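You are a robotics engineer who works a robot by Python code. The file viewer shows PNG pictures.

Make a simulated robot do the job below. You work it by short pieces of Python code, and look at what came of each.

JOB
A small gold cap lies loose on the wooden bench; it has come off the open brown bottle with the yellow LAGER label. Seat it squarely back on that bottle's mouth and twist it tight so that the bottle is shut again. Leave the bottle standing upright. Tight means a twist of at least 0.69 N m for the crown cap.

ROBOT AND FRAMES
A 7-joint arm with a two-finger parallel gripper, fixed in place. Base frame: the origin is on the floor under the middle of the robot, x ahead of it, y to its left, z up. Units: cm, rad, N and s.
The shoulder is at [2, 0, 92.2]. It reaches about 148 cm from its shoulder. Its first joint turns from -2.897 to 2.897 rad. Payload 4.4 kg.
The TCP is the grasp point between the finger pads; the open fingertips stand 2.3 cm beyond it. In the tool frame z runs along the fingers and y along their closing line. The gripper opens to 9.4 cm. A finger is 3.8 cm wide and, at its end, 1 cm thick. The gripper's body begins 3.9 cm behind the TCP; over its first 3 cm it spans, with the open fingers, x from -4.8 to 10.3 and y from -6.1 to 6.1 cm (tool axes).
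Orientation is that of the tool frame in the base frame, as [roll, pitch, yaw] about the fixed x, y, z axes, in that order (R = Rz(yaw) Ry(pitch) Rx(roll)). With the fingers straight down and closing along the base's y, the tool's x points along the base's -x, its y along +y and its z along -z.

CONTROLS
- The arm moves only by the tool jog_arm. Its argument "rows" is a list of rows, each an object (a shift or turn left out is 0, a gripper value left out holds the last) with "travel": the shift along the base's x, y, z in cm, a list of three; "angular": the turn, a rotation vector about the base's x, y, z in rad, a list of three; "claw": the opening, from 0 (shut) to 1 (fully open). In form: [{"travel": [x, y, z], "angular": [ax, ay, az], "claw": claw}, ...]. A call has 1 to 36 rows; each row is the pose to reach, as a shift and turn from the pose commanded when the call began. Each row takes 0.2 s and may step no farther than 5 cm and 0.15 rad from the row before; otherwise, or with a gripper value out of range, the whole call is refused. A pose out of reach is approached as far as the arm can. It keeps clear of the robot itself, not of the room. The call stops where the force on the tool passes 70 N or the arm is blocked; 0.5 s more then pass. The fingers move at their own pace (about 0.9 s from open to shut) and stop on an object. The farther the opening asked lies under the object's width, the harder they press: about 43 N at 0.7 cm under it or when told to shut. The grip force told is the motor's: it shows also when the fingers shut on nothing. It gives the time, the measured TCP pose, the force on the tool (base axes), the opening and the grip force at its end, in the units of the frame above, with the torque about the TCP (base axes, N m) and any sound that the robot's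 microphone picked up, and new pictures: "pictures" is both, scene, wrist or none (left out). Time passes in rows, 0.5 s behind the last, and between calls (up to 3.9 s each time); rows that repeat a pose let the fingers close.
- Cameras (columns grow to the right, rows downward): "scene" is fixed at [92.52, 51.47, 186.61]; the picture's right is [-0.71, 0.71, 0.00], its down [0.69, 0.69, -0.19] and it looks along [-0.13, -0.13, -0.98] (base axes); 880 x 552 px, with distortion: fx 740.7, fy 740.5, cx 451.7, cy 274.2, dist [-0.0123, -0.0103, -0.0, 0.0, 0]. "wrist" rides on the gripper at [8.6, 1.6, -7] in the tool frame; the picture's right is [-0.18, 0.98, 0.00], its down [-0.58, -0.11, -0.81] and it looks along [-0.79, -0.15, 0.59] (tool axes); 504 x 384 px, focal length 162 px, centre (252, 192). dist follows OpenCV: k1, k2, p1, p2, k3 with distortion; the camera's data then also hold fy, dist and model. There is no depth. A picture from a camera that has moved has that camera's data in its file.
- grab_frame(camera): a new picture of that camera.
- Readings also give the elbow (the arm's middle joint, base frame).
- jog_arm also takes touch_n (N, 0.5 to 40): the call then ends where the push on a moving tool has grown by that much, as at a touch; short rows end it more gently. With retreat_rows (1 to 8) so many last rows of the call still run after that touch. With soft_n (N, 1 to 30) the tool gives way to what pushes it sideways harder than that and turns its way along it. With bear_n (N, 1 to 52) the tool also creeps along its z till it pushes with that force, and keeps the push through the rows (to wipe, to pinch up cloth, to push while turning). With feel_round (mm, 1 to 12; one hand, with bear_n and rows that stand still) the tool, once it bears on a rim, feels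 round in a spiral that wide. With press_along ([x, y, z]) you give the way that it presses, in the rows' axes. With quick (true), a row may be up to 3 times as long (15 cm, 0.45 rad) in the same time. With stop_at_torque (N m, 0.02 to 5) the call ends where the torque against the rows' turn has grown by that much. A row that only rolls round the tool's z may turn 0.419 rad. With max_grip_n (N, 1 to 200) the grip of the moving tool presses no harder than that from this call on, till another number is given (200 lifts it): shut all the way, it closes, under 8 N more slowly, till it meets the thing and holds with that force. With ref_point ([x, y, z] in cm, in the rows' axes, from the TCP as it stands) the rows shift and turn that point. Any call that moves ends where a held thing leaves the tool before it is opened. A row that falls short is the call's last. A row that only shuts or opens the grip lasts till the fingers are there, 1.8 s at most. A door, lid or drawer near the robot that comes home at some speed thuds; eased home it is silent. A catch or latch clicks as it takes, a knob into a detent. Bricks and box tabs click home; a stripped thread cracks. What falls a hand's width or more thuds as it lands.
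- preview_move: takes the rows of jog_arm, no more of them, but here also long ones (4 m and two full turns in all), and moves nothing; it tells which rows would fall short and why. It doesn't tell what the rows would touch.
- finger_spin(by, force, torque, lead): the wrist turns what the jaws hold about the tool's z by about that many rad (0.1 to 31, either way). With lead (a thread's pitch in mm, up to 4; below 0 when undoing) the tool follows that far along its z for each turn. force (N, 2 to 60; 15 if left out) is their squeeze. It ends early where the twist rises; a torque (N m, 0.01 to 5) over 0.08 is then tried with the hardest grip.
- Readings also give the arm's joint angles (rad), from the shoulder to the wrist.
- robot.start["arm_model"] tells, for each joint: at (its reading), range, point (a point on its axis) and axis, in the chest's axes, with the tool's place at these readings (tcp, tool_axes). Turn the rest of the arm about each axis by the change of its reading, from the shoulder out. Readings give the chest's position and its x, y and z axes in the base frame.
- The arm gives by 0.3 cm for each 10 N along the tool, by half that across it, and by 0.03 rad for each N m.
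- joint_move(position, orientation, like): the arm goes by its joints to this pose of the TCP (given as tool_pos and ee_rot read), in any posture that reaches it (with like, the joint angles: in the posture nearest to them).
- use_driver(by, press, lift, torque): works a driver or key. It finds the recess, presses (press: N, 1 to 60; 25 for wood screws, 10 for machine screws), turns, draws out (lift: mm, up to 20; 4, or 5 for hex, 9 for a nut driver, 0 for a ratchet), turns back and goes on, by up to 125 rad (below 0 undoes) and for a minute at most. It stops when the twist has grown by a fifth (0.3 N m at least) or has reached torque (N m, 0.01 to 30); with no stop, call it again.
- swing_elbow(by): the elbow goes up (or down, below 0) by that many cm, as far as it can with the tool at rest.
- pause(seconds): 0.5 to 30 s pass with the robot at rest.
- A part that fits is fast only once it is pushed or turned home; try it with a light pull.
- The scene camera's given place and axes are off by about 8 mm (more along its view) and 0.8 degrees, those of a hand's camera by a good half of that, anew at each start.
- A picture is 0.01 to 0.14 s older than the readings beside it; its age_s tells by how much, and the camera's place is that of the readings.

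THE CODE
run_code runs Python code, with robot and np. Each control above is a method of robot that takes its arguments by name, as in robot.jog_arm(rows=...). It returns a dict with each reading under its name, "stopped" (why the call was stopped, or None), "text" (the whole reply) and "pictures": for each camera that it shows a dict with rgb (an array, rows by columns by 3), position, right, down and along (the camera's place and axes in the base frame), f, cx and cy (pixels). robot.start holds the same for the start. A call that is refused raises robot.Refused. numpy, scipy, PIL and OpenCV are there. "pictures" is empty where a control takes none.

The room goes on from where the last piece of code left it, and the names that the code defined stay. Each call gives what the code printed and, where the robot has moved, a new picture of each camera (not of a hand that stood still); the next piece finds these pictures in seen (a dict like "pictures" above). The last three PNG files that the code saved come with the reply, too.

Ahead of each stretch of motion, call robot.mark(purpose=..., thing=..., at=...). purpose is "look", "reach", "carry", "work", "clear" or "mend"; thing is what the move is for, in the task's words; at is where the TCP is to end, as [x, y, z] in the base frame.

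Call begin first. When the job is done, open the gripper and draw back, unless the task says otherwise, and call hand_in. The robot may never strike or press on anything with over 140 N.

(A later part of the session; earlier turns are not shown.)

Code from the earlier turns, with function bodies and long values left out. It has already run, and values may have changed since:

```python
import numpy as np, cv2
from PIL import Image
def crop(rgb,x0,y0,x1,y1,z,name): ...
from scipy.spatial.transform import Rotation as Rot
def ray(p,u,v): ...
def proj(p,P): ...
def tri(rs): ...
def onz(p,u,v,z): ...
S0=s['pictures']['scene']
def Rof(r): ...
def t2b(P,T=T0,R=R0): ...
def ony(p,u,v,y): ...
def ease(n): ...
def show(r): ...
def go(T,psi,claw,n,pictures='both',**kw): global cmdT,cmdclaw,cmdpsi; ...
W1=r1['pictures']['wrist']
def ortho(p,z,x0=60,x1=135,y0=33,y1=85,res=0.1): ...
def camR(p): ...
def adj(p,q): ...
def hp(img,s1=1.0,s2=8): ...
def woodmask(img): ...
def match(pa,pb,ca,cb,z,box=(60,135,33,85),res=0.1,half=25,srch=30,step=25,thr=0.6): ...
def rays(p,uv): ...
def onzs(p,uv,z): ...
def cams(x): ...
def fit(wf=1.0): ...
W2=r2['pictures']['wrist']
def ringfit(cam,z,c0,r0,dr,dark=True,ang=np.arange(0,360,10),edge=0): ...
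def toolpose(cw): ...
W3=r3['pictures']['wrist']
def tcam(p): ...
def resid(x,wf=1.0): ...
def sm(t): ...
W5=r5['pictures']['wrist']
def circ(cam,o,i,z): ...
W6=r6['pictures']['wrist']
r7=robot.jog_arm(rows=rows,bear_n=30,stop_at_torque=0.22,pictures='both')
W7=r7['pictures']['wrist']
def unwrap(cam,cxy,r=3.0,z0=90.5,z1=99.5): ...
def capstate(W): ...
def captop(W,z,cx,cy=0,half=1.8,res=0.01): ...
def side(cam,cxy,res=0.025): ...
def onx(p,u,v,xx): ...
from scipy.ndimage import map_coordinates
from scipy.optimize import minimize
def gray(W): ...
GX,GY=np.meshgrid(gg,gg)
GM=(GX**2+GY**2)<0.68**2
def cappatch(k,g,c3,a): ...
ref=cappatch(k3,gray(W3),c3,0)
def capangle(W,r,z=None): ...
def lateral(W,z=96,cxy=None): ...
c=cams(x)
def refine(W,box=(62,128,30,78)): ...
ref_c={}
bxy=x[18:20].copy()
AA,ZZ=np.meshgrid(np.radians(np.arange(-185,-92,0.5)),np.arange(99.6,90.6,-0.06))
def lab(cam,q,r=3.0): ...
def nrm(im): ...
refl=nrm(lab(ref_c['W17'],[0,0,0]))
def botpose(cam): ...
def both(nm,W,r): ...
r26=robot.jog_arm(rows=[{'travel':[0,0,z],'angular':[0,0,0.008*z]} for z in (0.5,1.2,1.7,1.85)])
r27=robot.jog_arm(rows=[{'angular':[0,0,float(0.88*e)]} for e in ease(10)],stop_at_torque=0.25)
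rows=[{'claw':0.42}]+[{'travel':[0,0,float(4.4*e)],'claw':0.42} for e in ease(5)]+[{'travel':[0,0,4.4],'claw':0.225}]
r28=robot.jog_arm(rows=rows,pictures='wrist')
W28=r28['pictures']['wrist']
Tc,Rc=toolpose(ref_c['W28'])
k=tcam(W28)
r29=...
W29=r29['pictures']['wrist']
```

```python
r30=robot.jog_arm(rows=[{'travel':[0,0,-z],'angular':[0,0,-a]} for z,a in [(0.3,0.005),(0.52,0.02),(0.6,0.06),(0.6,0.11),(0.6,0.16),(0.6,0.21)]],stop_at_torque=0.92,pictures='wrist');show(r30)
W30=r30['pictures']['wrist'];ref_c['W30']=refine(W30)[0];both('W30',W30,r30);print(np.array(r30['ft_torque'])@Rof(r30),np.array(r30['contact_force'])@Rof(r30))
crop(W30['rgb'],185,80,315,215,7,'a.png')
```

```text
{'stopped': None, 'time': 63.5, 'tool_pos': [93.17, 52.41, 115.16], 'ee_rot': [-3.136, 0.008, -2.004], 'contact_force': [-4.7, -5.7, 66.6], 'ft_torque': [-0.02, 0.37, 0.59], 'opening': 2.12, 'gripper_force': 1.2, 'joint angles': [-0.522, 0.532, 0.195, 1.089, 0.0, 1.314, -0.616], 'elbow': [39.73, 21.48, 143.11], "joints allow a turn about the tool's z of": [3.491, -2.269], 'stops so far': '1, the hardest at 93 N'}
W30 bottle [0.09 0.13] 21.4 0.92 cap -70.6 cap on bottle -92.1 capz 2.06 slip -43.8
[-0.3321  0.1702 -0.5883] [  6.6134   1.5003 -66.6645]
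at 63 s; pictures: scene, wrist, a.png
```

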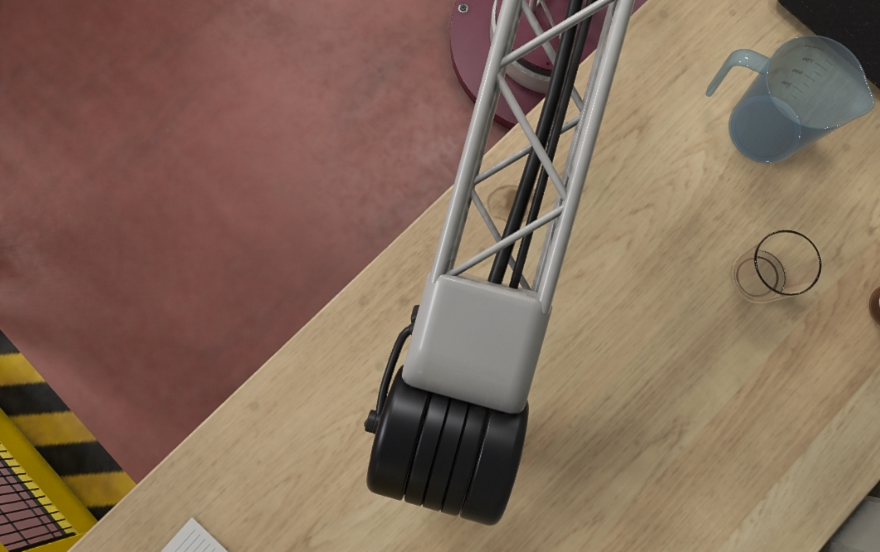

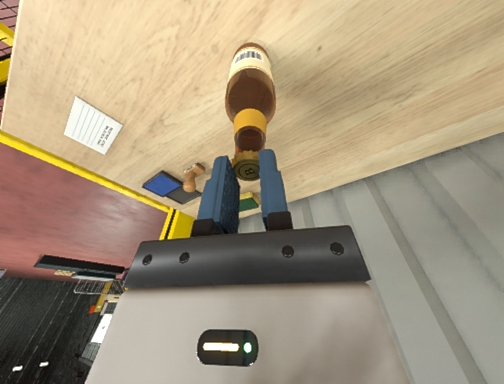

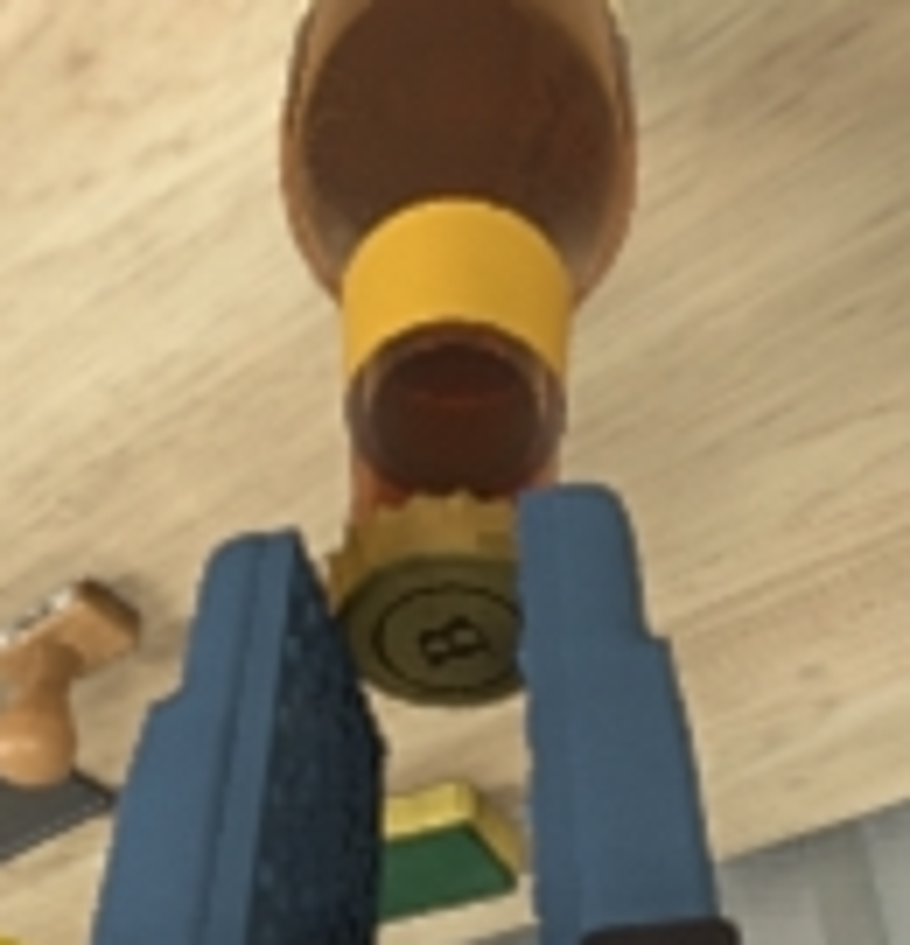

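```python
Sc=c['S']
for uv in [(778,0),(785,8),(800,21),(880,87),(650,0)]: print(uv,onz(Sc,*uv,90.0),onz(Sc,*uv,92.0))
im=S0['rgb'][0:120,740:880].astype(float);im=(255*(im/255)**0.5).astype(np.uint8)
Image.fromarray(im).resize((980,840),Image.BICUBIC).save('a.png')
Pk=onz(Sc,800,21,90)
for nm,k in [('W1',c['W1']),('W2',c['W2']),('W3',c['W3']),('W5',c['W5']),('W6',ref_c['W6']),('W7',ref_c['W7'])]: print(nm,proj(k,[Pk,Pk+[-10,10,0]]).round())
Image.fromarray(np.hstack([cv2.resize(w['rgb'][y0:y0+140,404:504],None,fx=5,fy=5,interpolation=cv2.INTER_CUBIC) for w,y0 in ((W1,110),(W2,200),(W3,200))])).save('b.png')
Image.fromarray(np.vstack([cv2.resize(w['rgb'][190:260,150:330],None,fx=6,fy=6,interpolation=cv2.INTER_CUBIC) for w in (W5,W6)])).save('c.png')
```

```text
(778, 0) [17.1281 42.5158 90.    ] [18.7137 42.7022 92.    ]
(785, 8) [17.3721 44.0246 90.    ] [18.9526 44.179  92.    ]
(800, 21) [17.3918 46.8219 90.    ] [18.9718 46.9171 92.    ]
(880, 87) [17.0673 61.1149 90.    ] [18.6541 60.9074 92.    ]
(650, 0) [30.2764 29.8058 90.    ] [31.5836 30.2613 92.    ]
W1 [[492. 171.]
 [469. 194.]]
W2 [[541. 252.]
 [499. 264.]]
W3 [[555. 264.]
 [508. 274.]]
W5 [[255. 233.]
 [237. 239.]]
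W6 [[255. 239.]
 [236. 244.]]
W7 [[593. 135.]
 [547. 173.]]
at 63 s; pictures: a.png, b.png, c.png
```

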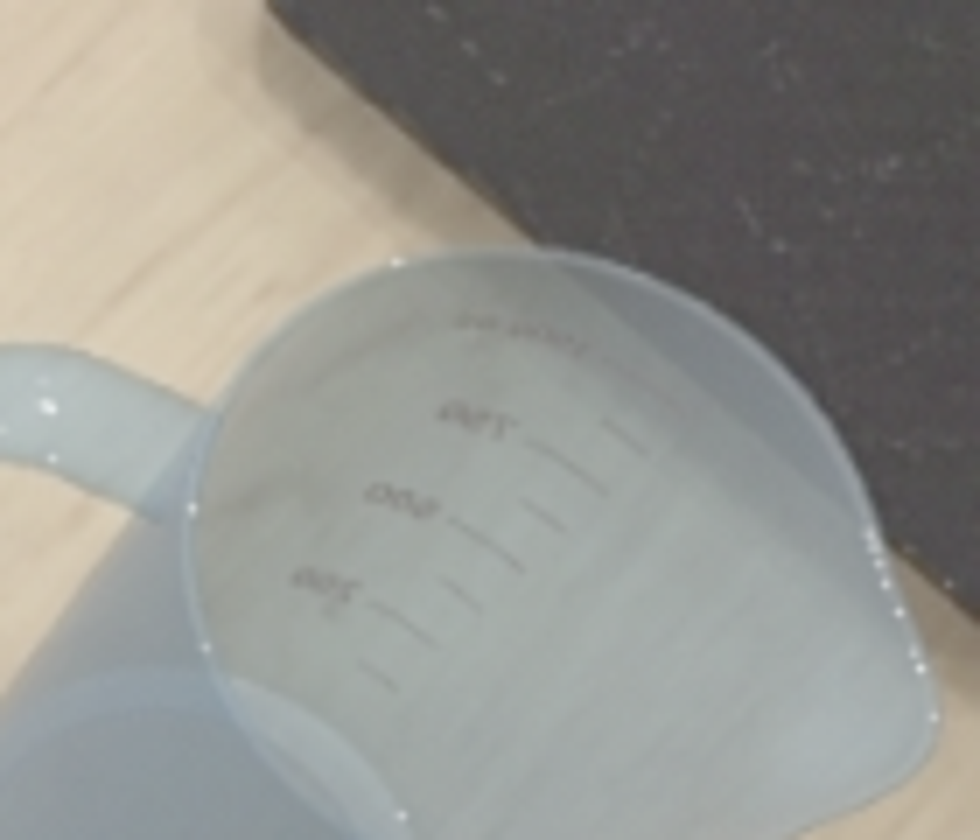

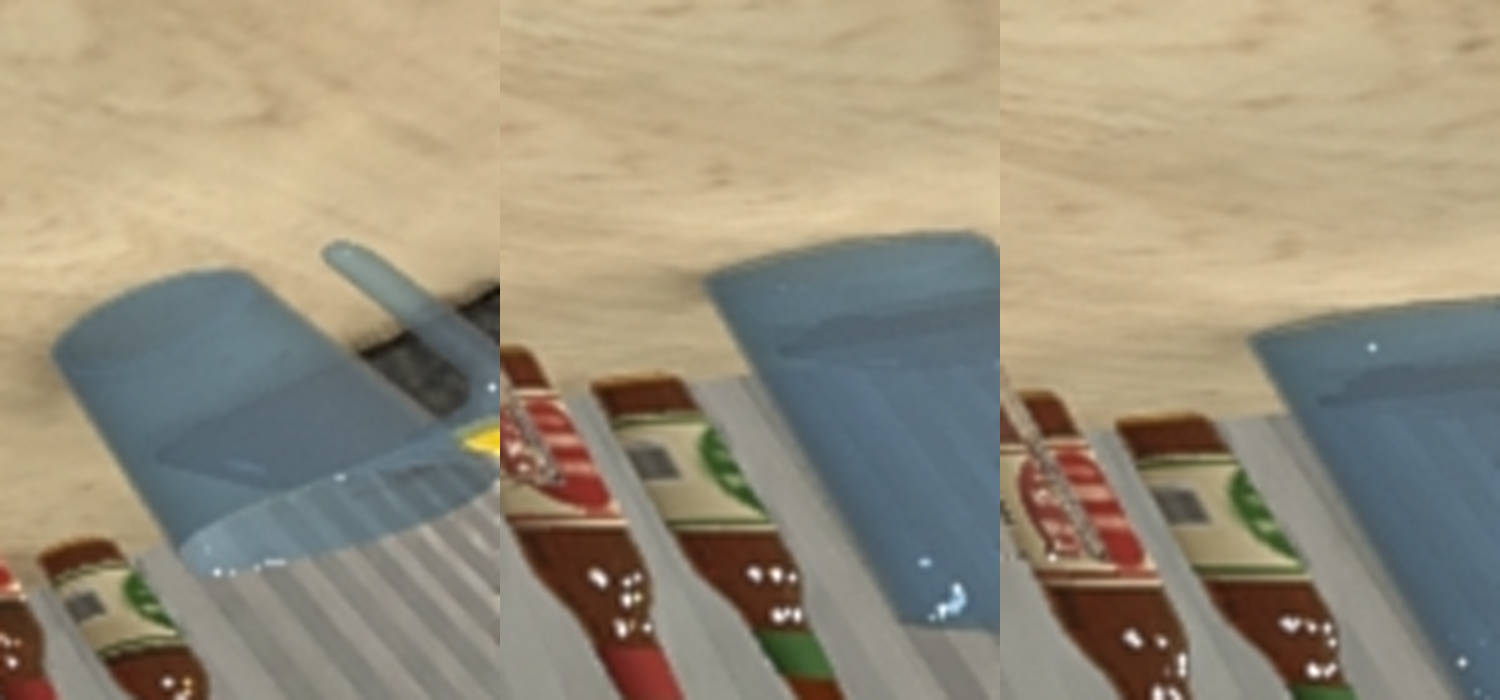

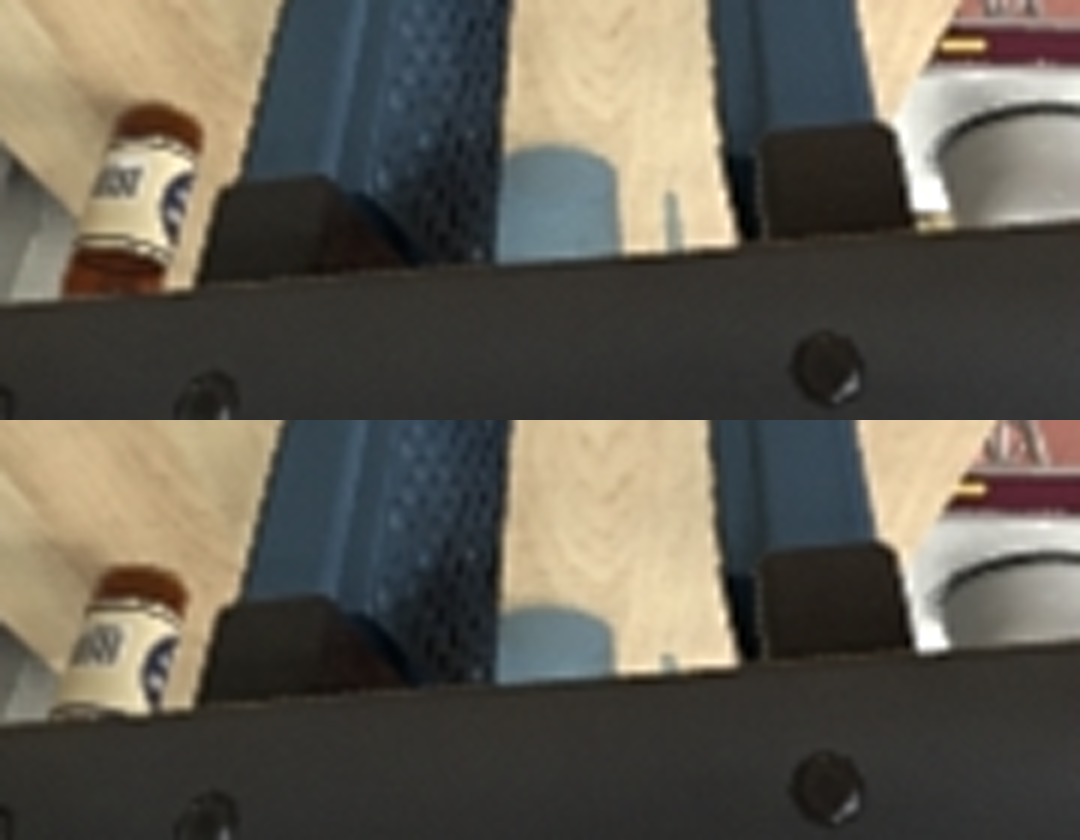

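```python
def capxy(W,z):
    k=tcam(W);return ringfit(k,z,[0.07,0.0,z],0.845,0.2,ang=np.r_[-60:51:10,140:241:10])
print(capxy(W29,2.15),capxy(W30,2.15))
robot.mark(purpose='mend',thing='gold cap on the LAGER bottle',at=[93.08,52.45,115.6])
rows=[{'travel':[0,0,z],'angular':[0,0,0.02*min(1,z/2)]} for z in (0.6,1.6,2.7,3.6,4.1)]+[{'travel':[0,0,4.15],'angular':[0,0,0.02],'claw':0.263}]
r31=robot.jog_arm(rows=rows,pictures='wrist');show(r31)
W31=r31['pictures']['wrist'];ref_c['W31']=refine(W31)[0]
Tc,Rc=toolpose(ref_c['W31']);print(Tc,Rot.from_matrix(Rc).as_euler('xyz'));both('W31',W31,r31)
print(capxy(W31,Tc[2]-112.99))
crop(W31['rgb'],185,80,315,215,7,'a.png')
```

```text
(array([0.0273, 0.0175, 2.15  ]), np.float64(0.8358084967310822), np.float64(0.013840945692052197)) (array([-0.0293,  0.0611,  2.15  ]), np.float64(0.8277471203841291), np.float64(0.015670602760516895))
{'stopped': None, 'time': 65.1, 'tool_pos': [93.08, 52.42, 115.65], 'ee_rot': [-3.14, -0.001, -2.002], 'contact_force': [0.4, -0.3, 0.0], 'ft_torque': [0.01, -0.01, 0.0], 'opening': 2.51, 'gripper_force': 0.1, 'joint angles': [-0.524, 0.534, 0.192, 1.082, -0.002, 1.332, -0.616], 'elbow': [39.55, 21.91, 143.53], "joints allow a turn about the tool's z of": [3.491, -2.269], 'stops so far': '1, the hardest at 93 N'}
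[ 92.8923  52.5211 115.6095] [-3.1396 -0.0003 -2.0002]
W31 bottle [0.08 0.11] 21.1 0.93 cap -71.1 cap on bottle -92.2 capz 2.65 slip -43.5
(array([ 0.0632, -0.0341,  2.6195]), np.float64(0.836435626241703), np.float64(0.013160261254264295))
at 65 s; pictures: scene, wrist, a.png
```

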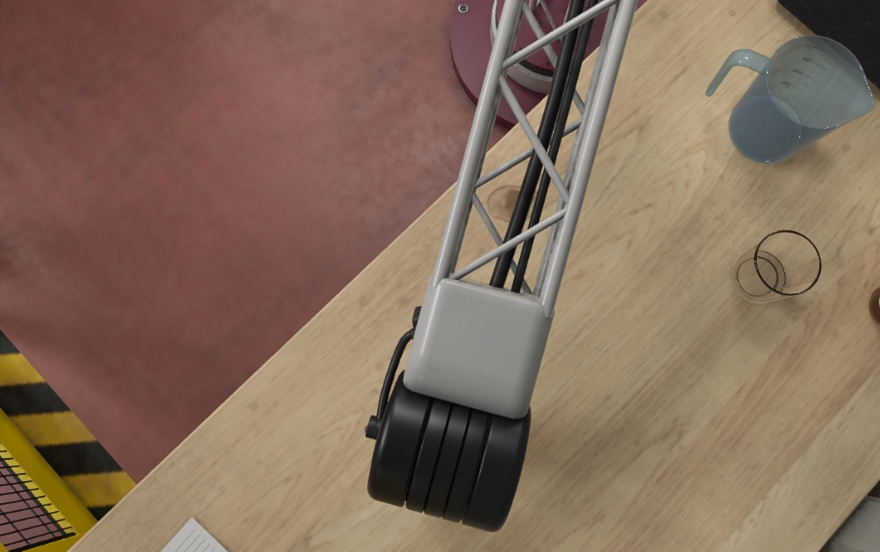

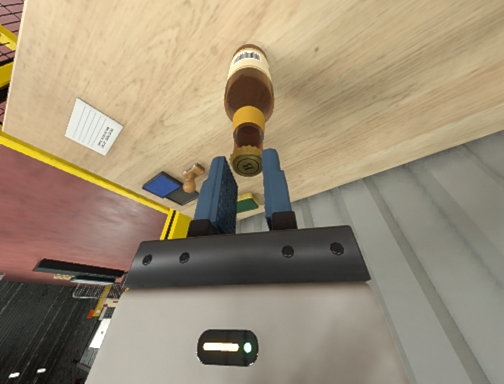

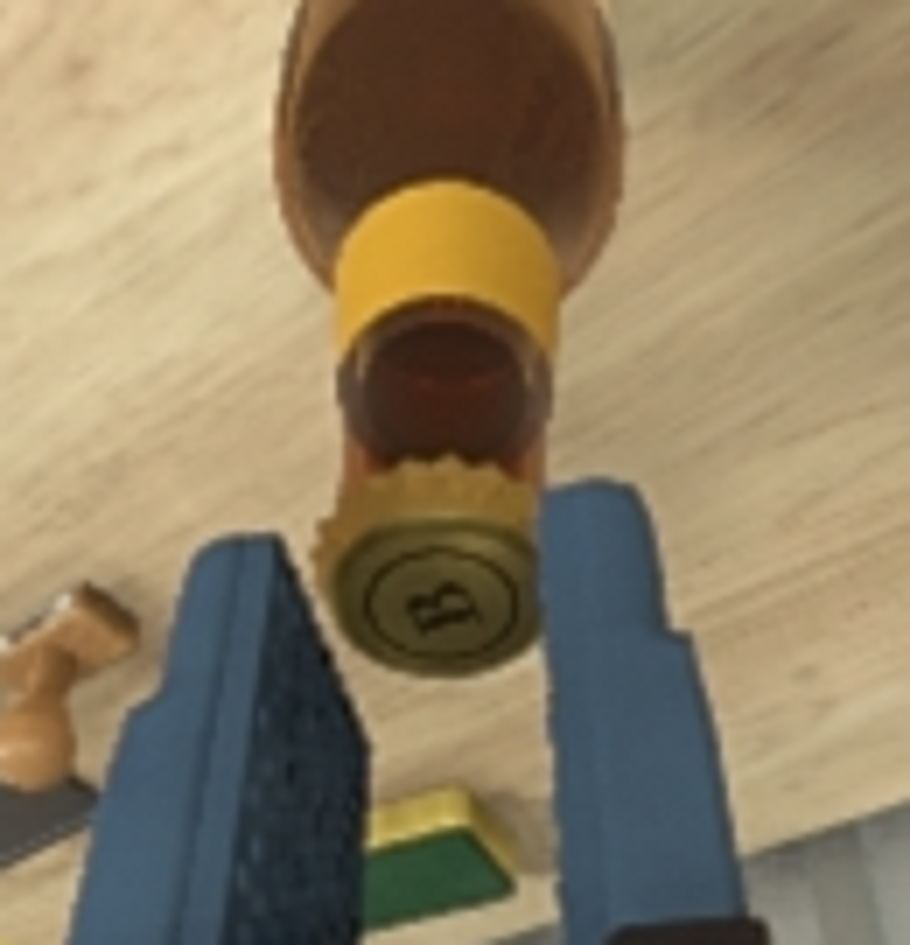

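```python
robot.mark(purpose='work',thing='gold cap on the LAGER bottle',at=[93.08,52.42,115.15])
fw=np.array([0.866,0.5,0])
r32=robot.jog_arm(rows=[{'travel':(np.array([0,0,-z])-0.08*fw*max(0,z-0.4)/3.1).tolist()} for z in (0.3,0.6,1.05,1.6,2.15,2.65,3.05,3.35,3.55)],pictures='wrist');show(r32)
W32=r32['pictures']['wrist'];ref_c['W32']=refine(W32)[0];Tc,Rc=toolpose(ref_c['W32']);print(Tc,Rot.from_matrix(Rc).as_euler('xyz'));print(capxy(W32,Tc[2]-112.99));print(np.array(r32['ft_torque'])@Rof(r32),np.array(r32['contact_force'])@Rof(r32))
```

```text
{'stopped': None, 'time': 67.0, 'tool_pos': [93.05, 52.35, 115.13], 'ee_rot': [-3.136, 0.009, -2.001], 'contact_force': [-0.9, -0.5, 54.0], 'ft_torque': [0.0, 0.19, 0.04], 'opening': 2.51, 'gripper_force': 0.1, 'joint angles': [-0.522, 0.531, 0.199, 1.089, 0.0, 1.311, -0.618], 'elbow': [39.6, 21.55, 143.34], "joints allow a turn about the tool's z of": [3.491, -2.269], 'stops so far': '1, the hardest at 93 N'}
[ 92.8948  52.4558 115.1613] [-3.1335  0.012  -2.0001]
(array([0.0603, 0.0186, 2.1713]), np.float64(0.8278560005052824), np.float64(0.016995855690937284))
[-0.173   0.079  -0.0389] [  0.3438   0.3074 -54.0078]
at 67 s; pictures: scene, wrist
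```

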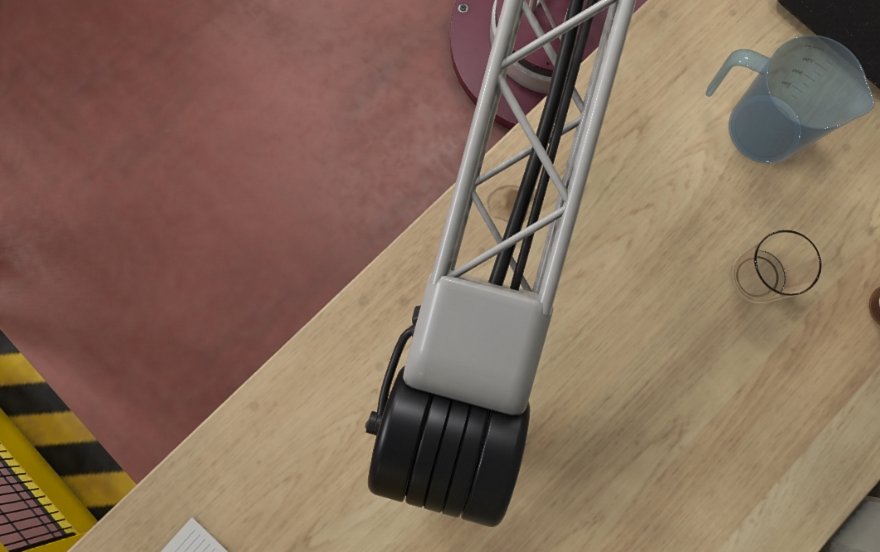

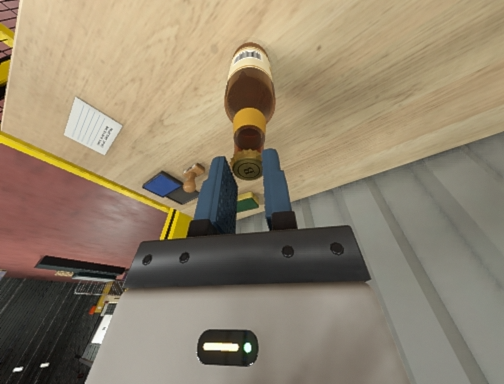

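```python
lev=np.cross(Rc[:,2],[0,0,-1.0]);print(lev)
rv=lev*1.35
r33=robot.jog_arm(rows=[{'travel':(np.array([0,0,-0.58*e])-0.015*e*fw).tolist(),'angular':(rv*e).tolist()} for e in (0.35,0.7,0.92,1.0)],ref_point=[0,0,-2.15],pictures='wrist');show(r33)
W33=r33['pictures']['wrist'];ref_c['W33']=refine(W33)[0];Tc,Rc=toolpose(ref_c['W33']);print(Tc,Rot.from_matrix(Rc).as_euler('xyz'));print(capxy(W33,Tc[2]-112.99));print(np.array(r33['ft_torque'])@Rof(r33),np.array(r33['contact_force'])@Rof(r33))
```

```text
[-0.0076  0.0124  0.    ]
{'stopped': None, 'time': 68.1, 'tool_pos': [93.06, 52.34, 115.09], 'ee_rot': [-3.139, 0.004, -2.003], 'contact_force': [0.5, 1.1, 66.4], 'ft_torque': [-0.02, 0.0, -0.01], 'opening': 2.51, 'gripper_force': 0.1, 'joint angles': [-0.522, 0.534, 0.197, 1.086, 0.002, 1.321, -0.618], 'elbow': [39.59, 21.64, 143.14], "joints allow a turn about the tool's z of": [3.491, -2.269], 'stops so far': '1, the hardest at 93 N'}
[ 92.9382  52.4772 115.1221] [-3.1408  0.0035 -1.9999]
(array([0.0936, 0.0293, 2.1321]), np.float64(0.8281854866017981), np.float64(0.015318003036402971))
[0.0084 0.0182 0.0099] [ -1.4739  -0.1654 -66.3944]
at 68 s; pictures: scene, wrist
```

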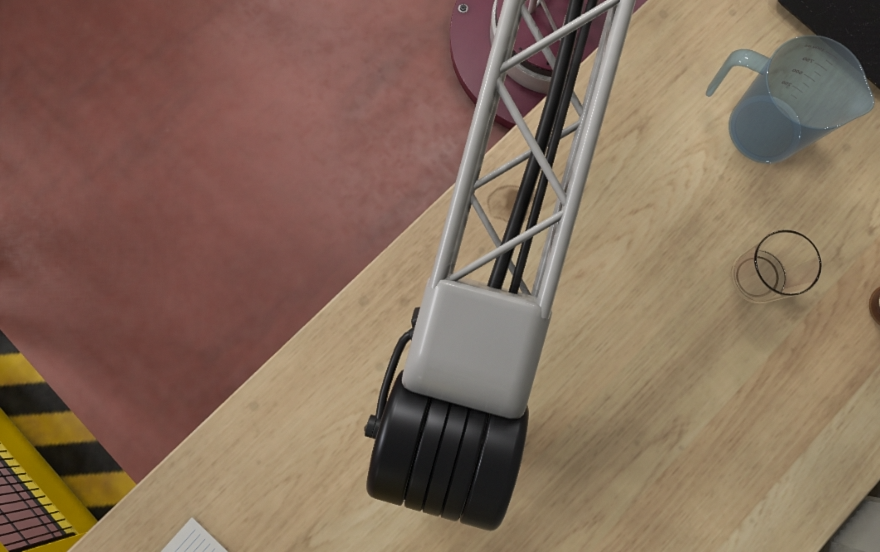

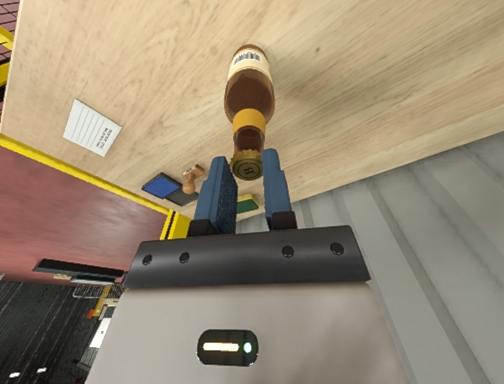

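```python
r34=robot.jog_arm(rows=[{'angular':[0,0,-a]} for a in (0.03,0.075,0.125,0.175)],stop_at_torque=0.88,pictures='wrist');show(r34)
W34=r34['pictures']['wrist'];ref_c['W34']=refine(W34)[0];both('W33',W33,r33);both('W34',W34,r34);print(np.array(r34['ft_torque'])@Rof(r34),np.array(r34['contact_force'])@Rof(r34))
```

```text
{'stopped': None, 'time': 69.9, 'tool_pos': [93.03, 52.34, 115.12], 'ee_rot': [-3.14, 0.003, -2.155], 'contact_force': [2.5, -1.2, 65.1], 'ft_torque': [-0.03, 0.01, 0.55], 'opening': 2.51, 'gripper_force': 0.1, 'joint angles': [-0.524, 0.532, 0.197, 1.087, -0.002, 1.319, -0.463], 'elbow': [39.58, 21.34, 143.3], "joints allow a turn about the tool's z of": [3.316, -2.443], 'stops so far': '1, the hardest at 93 N'}
W33 bottle [0.09 0.12] 21.0 0.92 cap -71.6 cap on bottle -92.6 capz 2.19 slip -43.0
W34 bottle [0.12 0.1 ] 20.5 0.9 cap -71.4 cap on bottle -91.9 capz 2.17 slip -51.6
[ 0.0066  0.0297 -0.5501] [ -0.5732  -2.8509 -65.0941]
at 70 s; pictures: scene, wrist
```

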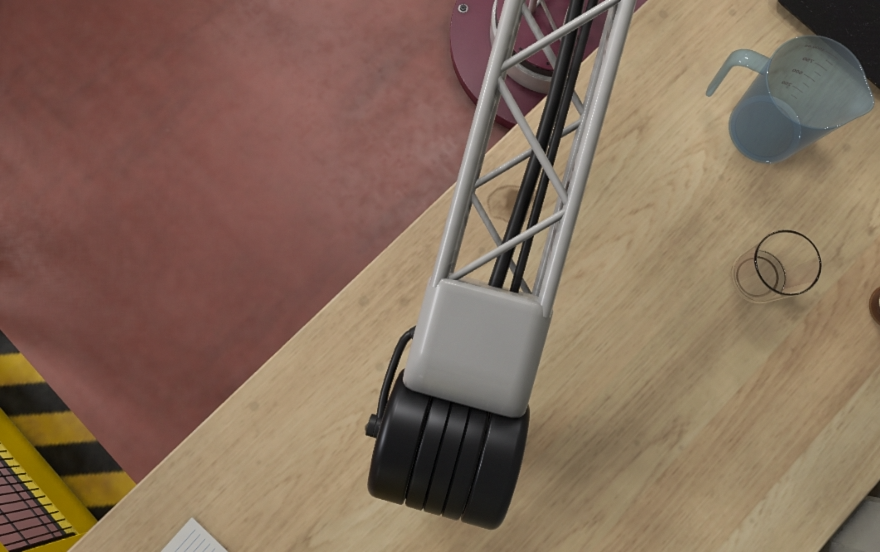

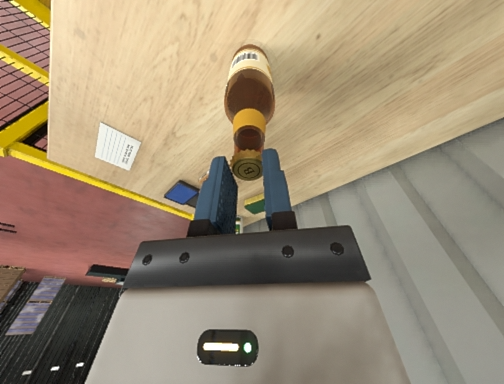

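```python
AA0=AA.copy();ZZ0=ZZ.copy();refl0=refl.copy()
def pair(camA,qA,camB,lo,hi):
    global AA,ZZ,refl
    AA,ZZ=np.meshgrid(np.radians(np.arange(lo,hi,0.5)),np.arange(99.6,90.6,-0.06))
    refl=nrm(lab(camA,qA));o=botpose(camB)
    AA,ZZ,refl=AA0,ZZ0,refl0
    return o[0][:2].round(2),round(np.degrees(o[0][2]),1),round(o[1],2)
q12=botpose(ref_c['W12'])[0];q29=botpose(ref_c['W29'])[0]
print('W7 vs W12',pair(ref_c['W12'],q12,ref_c['W7'],-140,-60),'vs W29',pair(ref_c['W29'],q29,ref_c['W7'],-140,-70))
print('W1 vs W12',pair(ref_c['W12'],q12,c['W1'],-135,-60),'W0',botpose(c['W0']))
print(capangle(W7,r7,1.45),np.degrees(Rot.from_matrix(toolpose(ref_c['W7'])[1]).as_euler('xyz')[2]))
k=tcam(W1)
for xx in (2.4,2.6,2.8):
    print(xx,[onx(k,110+a/4,135+b/4,xx).round(2) for a,b in [(122,430),(955,363),(53,608),(1043,578)]])
```

```text
W7 vs W12 (array([-0.12,  0.06]), np.float64(17.7), np.float64(0.91)) vs W29 (array([-0.12,  0.06]), np.float64(17.9), np.float64(0.85))
W1 vs W12 (array([-0.26,  0.22]), np.float64(22.9), np.float64(0.87)) W0 (array([0.2772, 0.3967, 0.3332]), np.float64(0.8989984393119812))
{'c': array([ 0.1 , -0.02,  1.45]), 'r': np.float64(0.846), 'slip': np.float64(-3.3), 'ncc': np.float64(0.95), 'yaw': np.float64(-66.1), 'absang': np.float64(-62.7)} -65.85808988108329
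2.4 [array([ 2.4 , -4.83, -3.94]), array([ 2.4 ,  4.65, -3.91]), array([ 2.4 , -4.78, -5.82]), array([ 2.4 ,  4.69, -5.82])]
2.6 [array([ 2.6 , -4.62, -4.02]), array([ 2.6 ,  4.57, -3.99]), array([ 2.6 , -4.58, -5.84]), array([ 2.6 ,  4.61, -5.85])]
2.8 [array([ 2.8 , -4.42, -4.1 ]), array([ 2.8 ,  4.49, -4.07]), array([ 2.8 , -4.38, -5.87]), array([ 2.8 ,  4.52, -5.87])]
at 70 s; pictures: none, as the robot has not moved
```

```python
def worldcap(nm):
    cam=ref_c[nm];T_,R_=toolpose(cam);g=gray(cam)
    v=cam['position'][:2]-T_[:2];az=np.degrees(np.arctan2(v[1],v[0]))
    top=nm in('W29','W30','W31','W32','W33','W34')
    best=None
    ang=az+(np.r_[-55:56:10,135:226:10] if top else np.arange(0,360,10))
    p0=T_+R_@np.array([0.07,-0.02,T_[2]-112.97])
    cc,rr,e=ringfit(cam,112.97,p0,0.845,0.22,ang=ang)
    # letter angle
    A=np.radians(np.arange(-180,180,3))
    def patch(q):
        a=q[0];X=cc[0]+q[1]+np.cos(a)*GX+np.sin(a)*GY;Y=cc[1]+q[2]+np.sin(a)*GX-np.cos(a)*GY
        uv=proj(cam,np.stack([X.ravel(),Y.ravel(),np.full(X.size,cc[2])],1))-0.5
        im=map_coordinates(g,[uv[:,1],uv[:,0]],order=3,prefilter=False).reshape(X.shape)
        im=np.log(im+5);im=im-cv2.GaussianBlur(im,(0,0),10);v=im[GM];v=v-v.mean();return v/np.linalg.norm(v)
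    a0=A[np.argmax([patch([a,0,0])@ref for a in A])]
    o=minimize(lambda q:-patch(q)@ref,[a0,0,0],method='Nelder-Mead',options={'initial_simplex':np.array([a0,0,0])+np.r_[np.zeros((1,3)),np.eye(3)*0.03],'xatol':1e-4})
    # teeth phase on the near side
    aa=np.radians(az+np.arange(-34,34.1,0.5));rgb=cam['rgb'].astype(float);sig=0;rowsimg=[]
    for z,r_ in [(112.55,1.5),(112.48,1.53),(112.41,1.56),(112.34,1.58),(112.28,1.6)]:
        uv=proj(cam,np.stack([cc[0]+r_*np.cos(aa),cc[1]+r_*np.sin(aa),np.full(aa.size,z)],1))-0.5
        s_=map_coordinates(rgb[...,1],[uv[:,1],uv[:,0]],order=3)
        s_=s_-np.polyval(np.polyfit(aa-aa.mean(),s_,3),aa-aa.mean());rowsimg.append((s_*np.hanning(aa.size))@np.exp(21j*aa))
    ph=np.degrees(np.angle(np.array(rowsimg)))/21
    q,_=botpose(cam);b=np.degrees(q[2])
    L=np.degrees(o.x[0]);tp=np.degrees(np.angle(rowsimg[3]+rowsimg[4]))/21
    print(nm,'top',cc[:2].round(2),round(rr,3),'base',(bxy+q[:2]).round(2),'B',round(L,1),'bottle',round(b,1),'rel',round(L-b,1),'teeth rel',round((tp-b)%(360/21),1),'teeth-B',round((tp-L)%(360/21),1),np.abs(rowsimg).round()[2:])
for nm in ('W9','W12','W13','W15','W17','W18','W19','W20','W21','W22','W24','W25','W29','W30','W31','W33','W34'): worldcap(nm)
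```

```text
W9 top [92.84 52.31] 0.844 base [92.9  52.47] B -73.6 bottle 11.4 rel -85.0 teeth rel 10.8 teeth-B 10.1 [193. 794. 262.]
W12 top [92.86 52.32] 0.842 base [92.9  52.46] B -73.9 bottle 11.7 rel -85.5 teeth rel 10.9 teeth-B 10.7 [450. 586. 155.]
W13 top [92.85 52.29] 0.839 base [92.98 52.41] B -82.6 bottle 1.2 rel -83.9 teeth rel 10.2 teeth-B 8.3 [396. 638. 244.]
W15 top [92.88 52.33] 0.837 base [92.98 52.44] B -84.7 bottle 0.6 rel -85.3 teeth rel 10.1 teeth-B 9.7 [417. 599. 149.]
W17 top [92.82 52.32] 0.841 base [92.99 52.43] B -85.2 bottle 0.0 rel -85.2 teeth rel 11.3 teeth-B 10.8 [366. 627. 165.]
W18 top [92.89 52.29] 0.841 base [93.07 52.38] B -95.8 bottle -1.9 rel -94.0 teeth rel 2.7 teeth-B 11.0 [280. 567. 169.]
W19 top [92.72 52.44] 0.843 base [92.91 52.48] B -105.3 bottle -12.0 rel -93.3 teeth rel 3.6 teeth-B 11.2 [397. 760. 331.]
W20 top [92.7  52.43] 0.839 base [92.9  52.49] B -106.4 bottle -12.9 rel -93.5 teeth rel 3.5 teeth-B 11.3 [486. 809. 293.]
W21 top [92.79 52.43] 0.845 base [93.01 52.41] B -108.1 bottle -18.3 rel -89.8 teeth rel 4.4 teeth-B 8.5 [510. 723. 351.]
W22 top [92.82 52.42] 0.84 base [92.98 52.43] B -110.4 bottle -17.9 rel -92.5 teeth rel 3.6 teeth-B 10.4 [542. 833. 282.]
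W24 top [92.88 52.42] 0.838 base [93.02 52.42] B -109.9 bottle -18.2 rel -91.7 teeth rel 4.2 teeth-B 10.2 [452. 636. 202.]
W25 top [92.83 52.45] 0.853 base [93.03 52.46] B -116.8 bottle -23.8 rel -93.0 teeth rel 3.5 teeth-B 10.9 [470. 661. 232.]
W29 top [92.97 52.38] 0.848 base [93.1  52.49] B -67.2 bottle 24.6 rel -91.8 teeth rel 4.1 teeth-B 10.1 [492. 826. 397.]
W30 top [92.92 52.48] 0.842 base [93.08 52.56] B -70.1 bottle 21.4 rel -91.6 teeth rel 3.3 teeth-B 9.2 [469. 708. 332.]
W31 top [92.91 52.46] 0.835 base [93.07 52.55] B -71.0 bottle 21.1 rel -92.2 teeth rel 3.6 teeth-B 10.0 [650. 841. 378.]
W33 top [92.89 52.42] 0.83 base [93.08 52.55] B -71.6 bottle 21.0 rel -92.5 teeth rel 4.0 teeth-B 10.8 [722. 815. 279.]
W34 top [92.89 52.46] 0.837 base [93.11 52.53] B -71.2 bottle 20.5 rel -91.7 teeth rel 3.9 teeth-B 9.9 [612. 839. 375.]
at 70 s; pictures: none, as the robot has not moved
```

```python
robot.mark(purpose='mend',thing='gold cap on the LAGER bottle',at=[93.08,52.42,113.6])
rows=[]
for e,z in [(0.15,0.6),(0.4,1.6),(0.68,2.7),(0.9,3.6),(1,4.1)]:
    rows.append({'travel':(np.array([0,0,z])+0.095*e*fw).tolist(),'angular':(-rv*e+np.array([0,0,0.02*min(1,e*2)])).tolist()})
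for e,z,cl in [(0.2,4.25,0.42),(0.5,4.25,0.42),(0.8,4.0,0.42),(0.95,3.3,0.42),(1,2.6,0.42),(1,2.25,0.42),(1,2.15,0.42)]:
    Rr=Rot.from_rotvec([0,0,0.02+0.275*e])*Rot.from_rotvec(-rv)
    rows.append({'travel':(np.array([0,0,z])+0.095*fw).tolist(),'angular':Rr.as_rotvec().tolist(),'claw':cl})
r35=robot.jog_arm(rows=rows,ref_point=[0,0,-2.15],pictures='wrist');show(r35)
W35=r35['pictures']['wrist'];ref_c['W35']=refine(W35)[0];Tc,Rc=toolpose(ref_c['W35']);print(Tc,Rot.from_matrix(Rc).as_euler('xyz'));both('W35',W35,r35);print(capangle(W35,r35));worldcap('W35')
crop(W35['rgb'],185,100,315,235,7,'a.png')
```

```text
{'stopped': None, 'time': 72.4, 'tool_pos': [93.15, 52.41, 113.73], 'ee_rot': [3.141, 0.0, -1.882], 'contact_force': [0.0, 0.3, -0.1], 'ft_torque': [-0.04, 0.02, 0.01], 'opening': 3.9, 'gripper_force': 0.2, 'joint angles': [-0.522, 0.532, 0.209, 1.094, 0.002, 1.306, -0.74], 'elbow': [39.77, 21.79, 143.02], "joints allow a turn about the tool's z of": [3.665, -2.269], 'stops so far': '1, the hardest at 93 N'}
[ 92.9453  52.4284 113.7109] [-3.1415  0.0007 -1.8786]
W35 bottle [0.05 0.14] 20.6 0.93 cap -71.4 cap on bottle -92.0 capz 0.68 slip -36.2
{'c': array([0.07, 0.06, 0.68]), 'r': np.float64(0.833), 'slip': np.float64(-36.2), 'ncc': np.float64(0.92), 'yaw': np.float64(-107.7), 'absang': np.float64(-71.5)}
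W35 top [92.91 52.45] 0.841 base [93.04 52.58] B -71.4 bottle 20.6 rel -92.0 teeth rel 3.8 teeth-B 10.1 [511. 787. 357.]
at 72 s; pictures: scene, wrist, a.png
```

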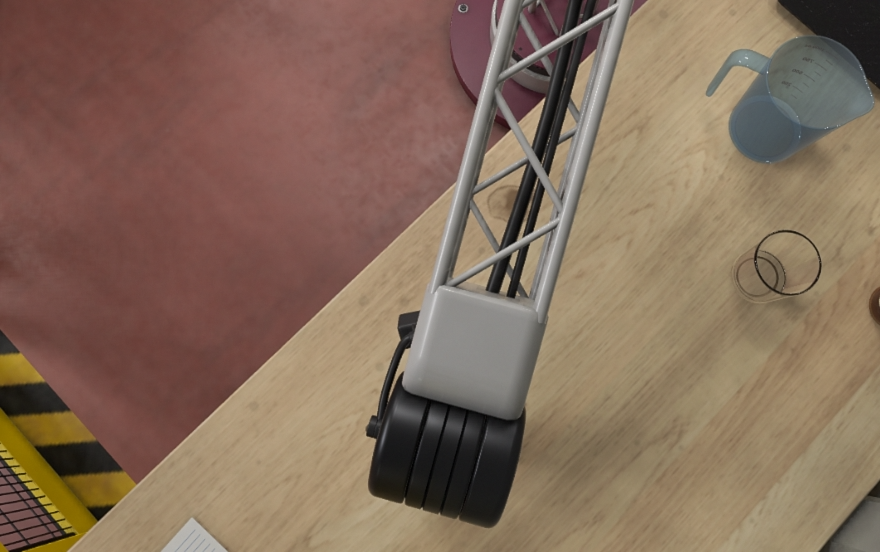

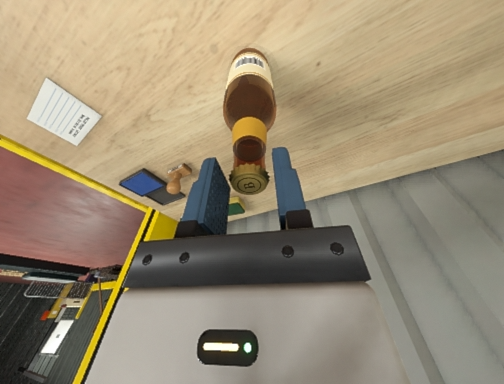

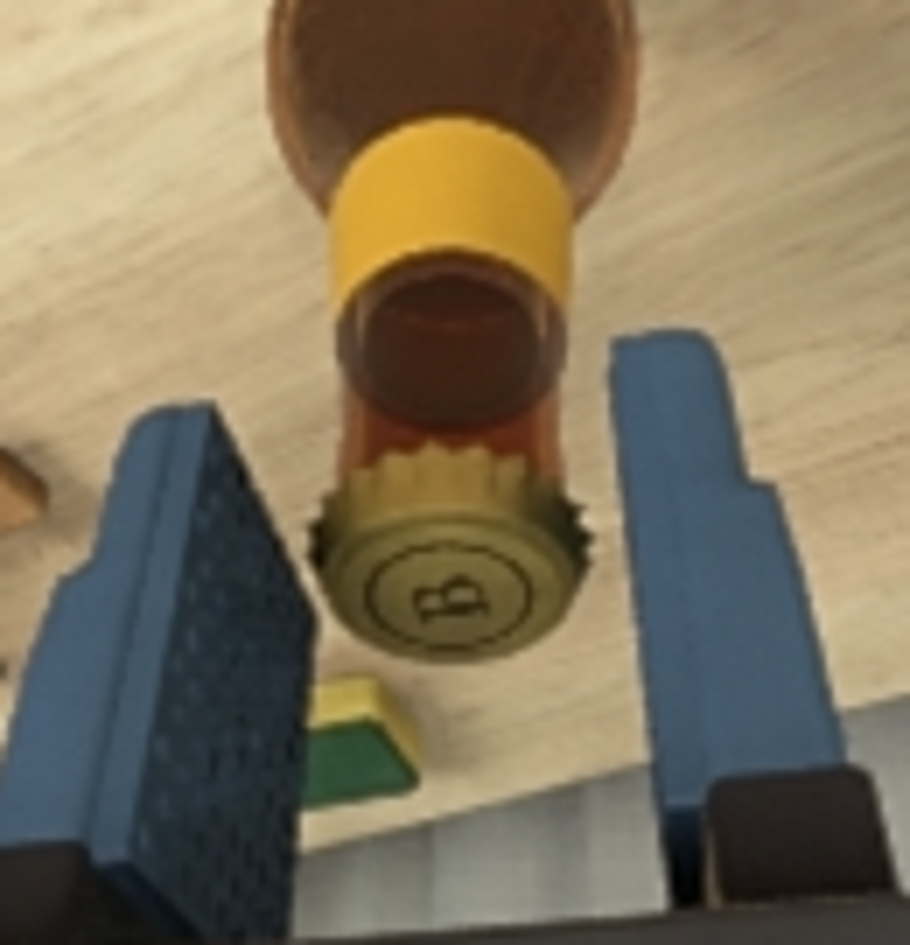

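```python
robot.mark(purpose='work',thing='gold cap on the LAGER bottle',at=[93.05,52.44,113.4])
d=(0.09*Rc[:,1]+[0,0,-0.07]).tolist()
r36=robot.jog_arm(rows=[{'travel':d},{'travel':d,'claw':0}]);show(r36)
rows=[{'travel':(np.array([0,0,-z])-0.066*z/2.55*fw).tolist(),'angular':(0.7*rv*z/2.55).tolist()} for z in (0.25,0.65,1.1,1.5,1.85,2.1,2.3,2.45,2.55)]
r37=robot.jog_arm(rows=rows,ref_point=[0,0,-0.8],pictures='wrist');show(r37)
W37=r37['pictures']['wrist'];ref_c['W37']=refine(W37)[0];Tc,Rc=toolpose(ref_c['W37']);print(Tc,Rot.from_matrix(Rc).as_euler('xyz'),'lev',np.cross(Rc[:,2],[0,0,-1.0]));print(capangle(W37,r37));print(np.array(r37['ft_torque'])@Rof(r37),np.array(r37['contact_force'])@Rof(r37))
```

```text
{'stopped': None, 'time': 73.3, 'tool_pos': [92.97, 52.38, 113.51], 'ee_rot': [3.139, 0.0, -1.881], 'contact_force': [0.7, 0.5, 0.2], 'ft_torque': [0.0, 0.07, -0.04], 'opening': 2.95, 'gripper_force': 42.9, 'joint angles': [-0.522, 0.532, 0.209, 1.096, 0.002, 1.306, -0.738], 'elbow': [39.98, 21.77, 143.03], "joints allow a turn about the tool's z of": [3.665, -2.269], 'stops so far': '1, the hardest at 93 N'}
{'stopped': None, 'time': 75.4, 'tool_pos': [93.11, 52.51, 113.51], 'ee_rot': [-3.141, 0.002, -1.875], 'contact_force': [-2.1, -1.3, 46.1], 'ft_torque': [-0.03, 0.06, 0.09], 'opening': 2.95, 'gripper_force': 42.9, 'joint angles': [-0.522, 0.532, 0.211, 1.094, 0.0, 1.302, -0.744], 'elbow': [39.95, 21.83, 142.73], "joints allow a turn about the tool's z of": [3.665, -2.269], 'stops so far': '1, the hardest at 93 N'}
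[ 92.9045  52.4359 113.4828] [-3.14    0.0023 -1.8747] lev [-0.0017  0.0022  0.    ]
{'c': array([0.08, 0.  , 0.46]), 'r': np.float64(0.832), 'slip': np.float64(-35.9), 'ncc': np.float64(0.93), 'yaw': np.float64(-107.5), 'absang': np.float64(-71.7)}
[-0.0484  0.0465 -0.0899] [  1.7771   1.5869 -46.1046]
at 75 s; pictures: scene, wrist
```

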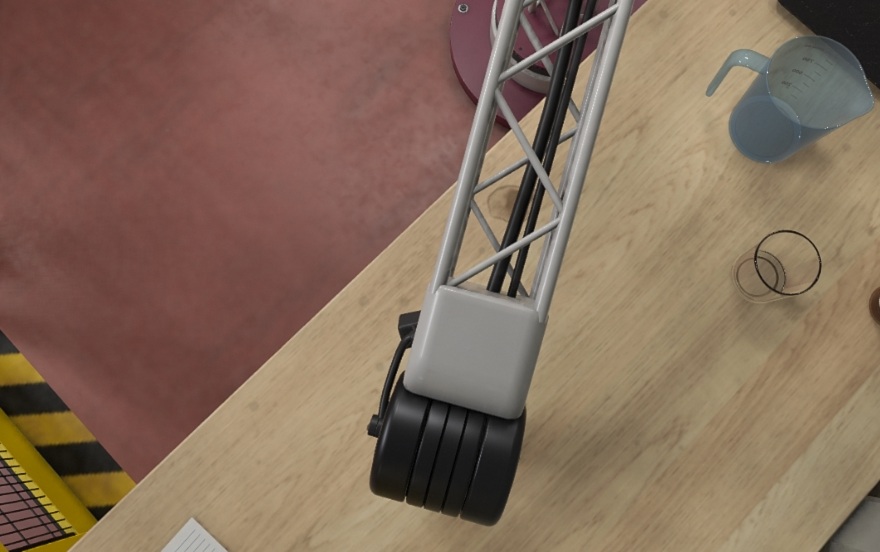

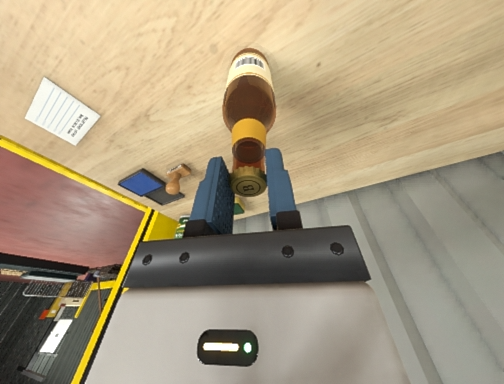

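```python
lev=np.cross(Rc[:,2],[0,0,-1.0]);C0=Rot.from_rotvec(0.7*rv);rows=[]
for e,a in [(0.25,0.01),(0.48,0.04),(0.66,0.08),(0.8,0.12),(0.91,0.16),(1.0,0.20),(1.0,0.24),(1.0,0.275)]:
    Rr=Rot.from_rotvec((0.27*rv+lev)*e)*C0*Rot.from_rotvec([0,0,-a])*C0.inv()
    rows.append({'travel':(np.array([0,0,-1.0*e])-0.07*e*fw).tolist(),'angular':Rr.as_rotvec().tolist()})
r38=robot.jog_arm(rows=rows,ref_point=[0,0,-0.7],stop_at_torque=0.74,pictures='wrist');show(r38)
W38=r38['pictures']['wrist'];ref_c['W38']=refine(W38)[0];Tc,Rc=toolpose(ref_c['W38']);print(Tc,Rot.from_matrix(Rc).as_euler('xyz'));print(capangle(W38,r38));worldcap('W37');worldcap('W38');print(np.array(r38['ft_torque'])@Rof(r38),np.array(r38['contact_force'])@Rof(r38))
```

```text
{'stopped': None, 'time': 78.5, 'tool_pos': [93.09, 52.46, 112.09], 'ee_rot': [3.138, -0.006, -2.141], 'contact_force': [-2.8, -3.2, 37.4], 'ft_torque': [-0.01, 0.12, 0.42], 'opening': 2.98, 'gripper_force': 42.8, 'joint angles': [-0.522, 0.536, 0.218, 1.101, 0.0, 1.293, -0.476], 'elbow': [40.1, 21.47, 142.56], "joints allow a turn about the tool's z of": [3.316, -2.443], 'stops so far': '1, the hardest at 93 N'}
[ 92.8408  52.4241 112.1977] [ 3.1387 -0.0055 -2.1325]
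{'c': array([ 0.07,  0.01, -0.81]), 'r': np.float64(0.842), 'slip': np.float64(-39.9), 'ncc': np.float64(0.93), 'yaw': np.float64(-122.8), 'absang': np.float64(-82.9)}
W37 top [92.91 52.42] 0.839 base [93.05 52.56] B -71.4 bottle 20.0 rel -91.5 teeth rel 3.7 teeth-B 9.5 [351. 522. 103.]
W38 top [92.84 52.41] 0.845 base [93.03 52.5 ] B -82.4 bottle 9.8 rel -92.2 teeth rel 3.5 teeth-B 10.0 [311. 657. 293.]
[-0.0931  0.0747 -0.4203] [  4.4295   0.7639 -37.3716]
at 78 s; pictures: scene, wrist
```

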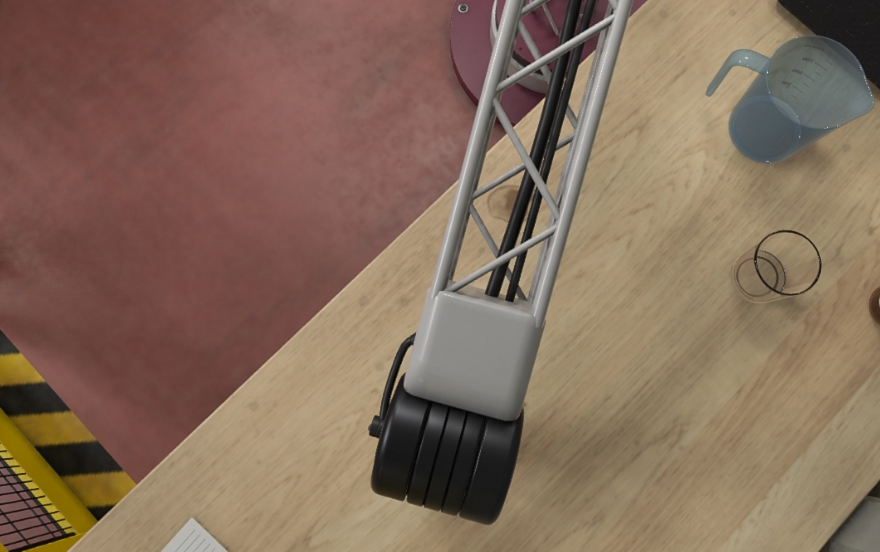

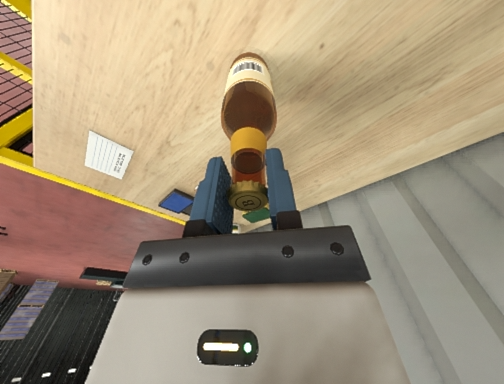

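```python
robot.mark(purpose='mend',thing='gold cap on the LAGER bottle',at=[93.03,52.45,115.65])
comp=0.97*rv+lev
rows=[{'travel':(np.array([0,0,2.0*e])+0.09*e*fw).tolist(),'angular':(-comp*e+np.array([0,0,0.013*e])).tolist()} for e in (0.3,0.7,0.93,1.0)]
last=rows[-1]
rows+=[{**last,'claw':0.42}]
rows+=[{'travel':(np.array(last['travel'])+[0,0,3.65*e]).tolist(),'angular':last['angular'],'claw':0.42} for e in ease(4)]
rows+=[{**rows[-1],'claw':0.122}]
r39=robot.jog_arm(rows=rows,ref_point=[0,0,0.6],pictures='wrist');show(r39)
W39=r39['pictures']['wrist'];ref_c['W39']=refine(W39)[0];Tc,Rc=toolpose(ref_c['W39']);print(Tc,Rot.from_matrix(Rc).as_euler('xyz'));q=botpose(ref_c['W39'])[0];print(bxy+q[:2],np.degrees(q[2]))
crop(W39['rgb'],185,80,315,215,7,'a.png')
```

```text
{'stopped': None, 'time': 81.9, 'tool_pos': [92.97, 52.52, 115.73], 'ee_rot': [3.139, 0.005, -2.142], 'contact_force': [0.1, -0.4, -0.5], 'ft_torque': [0.02, -0.01, 0.0], 'opening': 1.2, 'gripper_force': 0.1, 'joint angles': [-0.522, 0.527, 0.201, 1.082, 0.003, 1.328, -0.478], 'elbow': [39.32, 21.56, 143.62], "joints allow a turn about the tool's z of": [3.491, -2.443], 'stops so far': '1, the hardest at 93 N'}
[ 92.7672  52.4723 115.6996] [ 3.1411  0.0051 -2.1401]
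[93.016  52.5223] 8.485453925789537
at 82 s; pictures: scene, wrist, a.png
```

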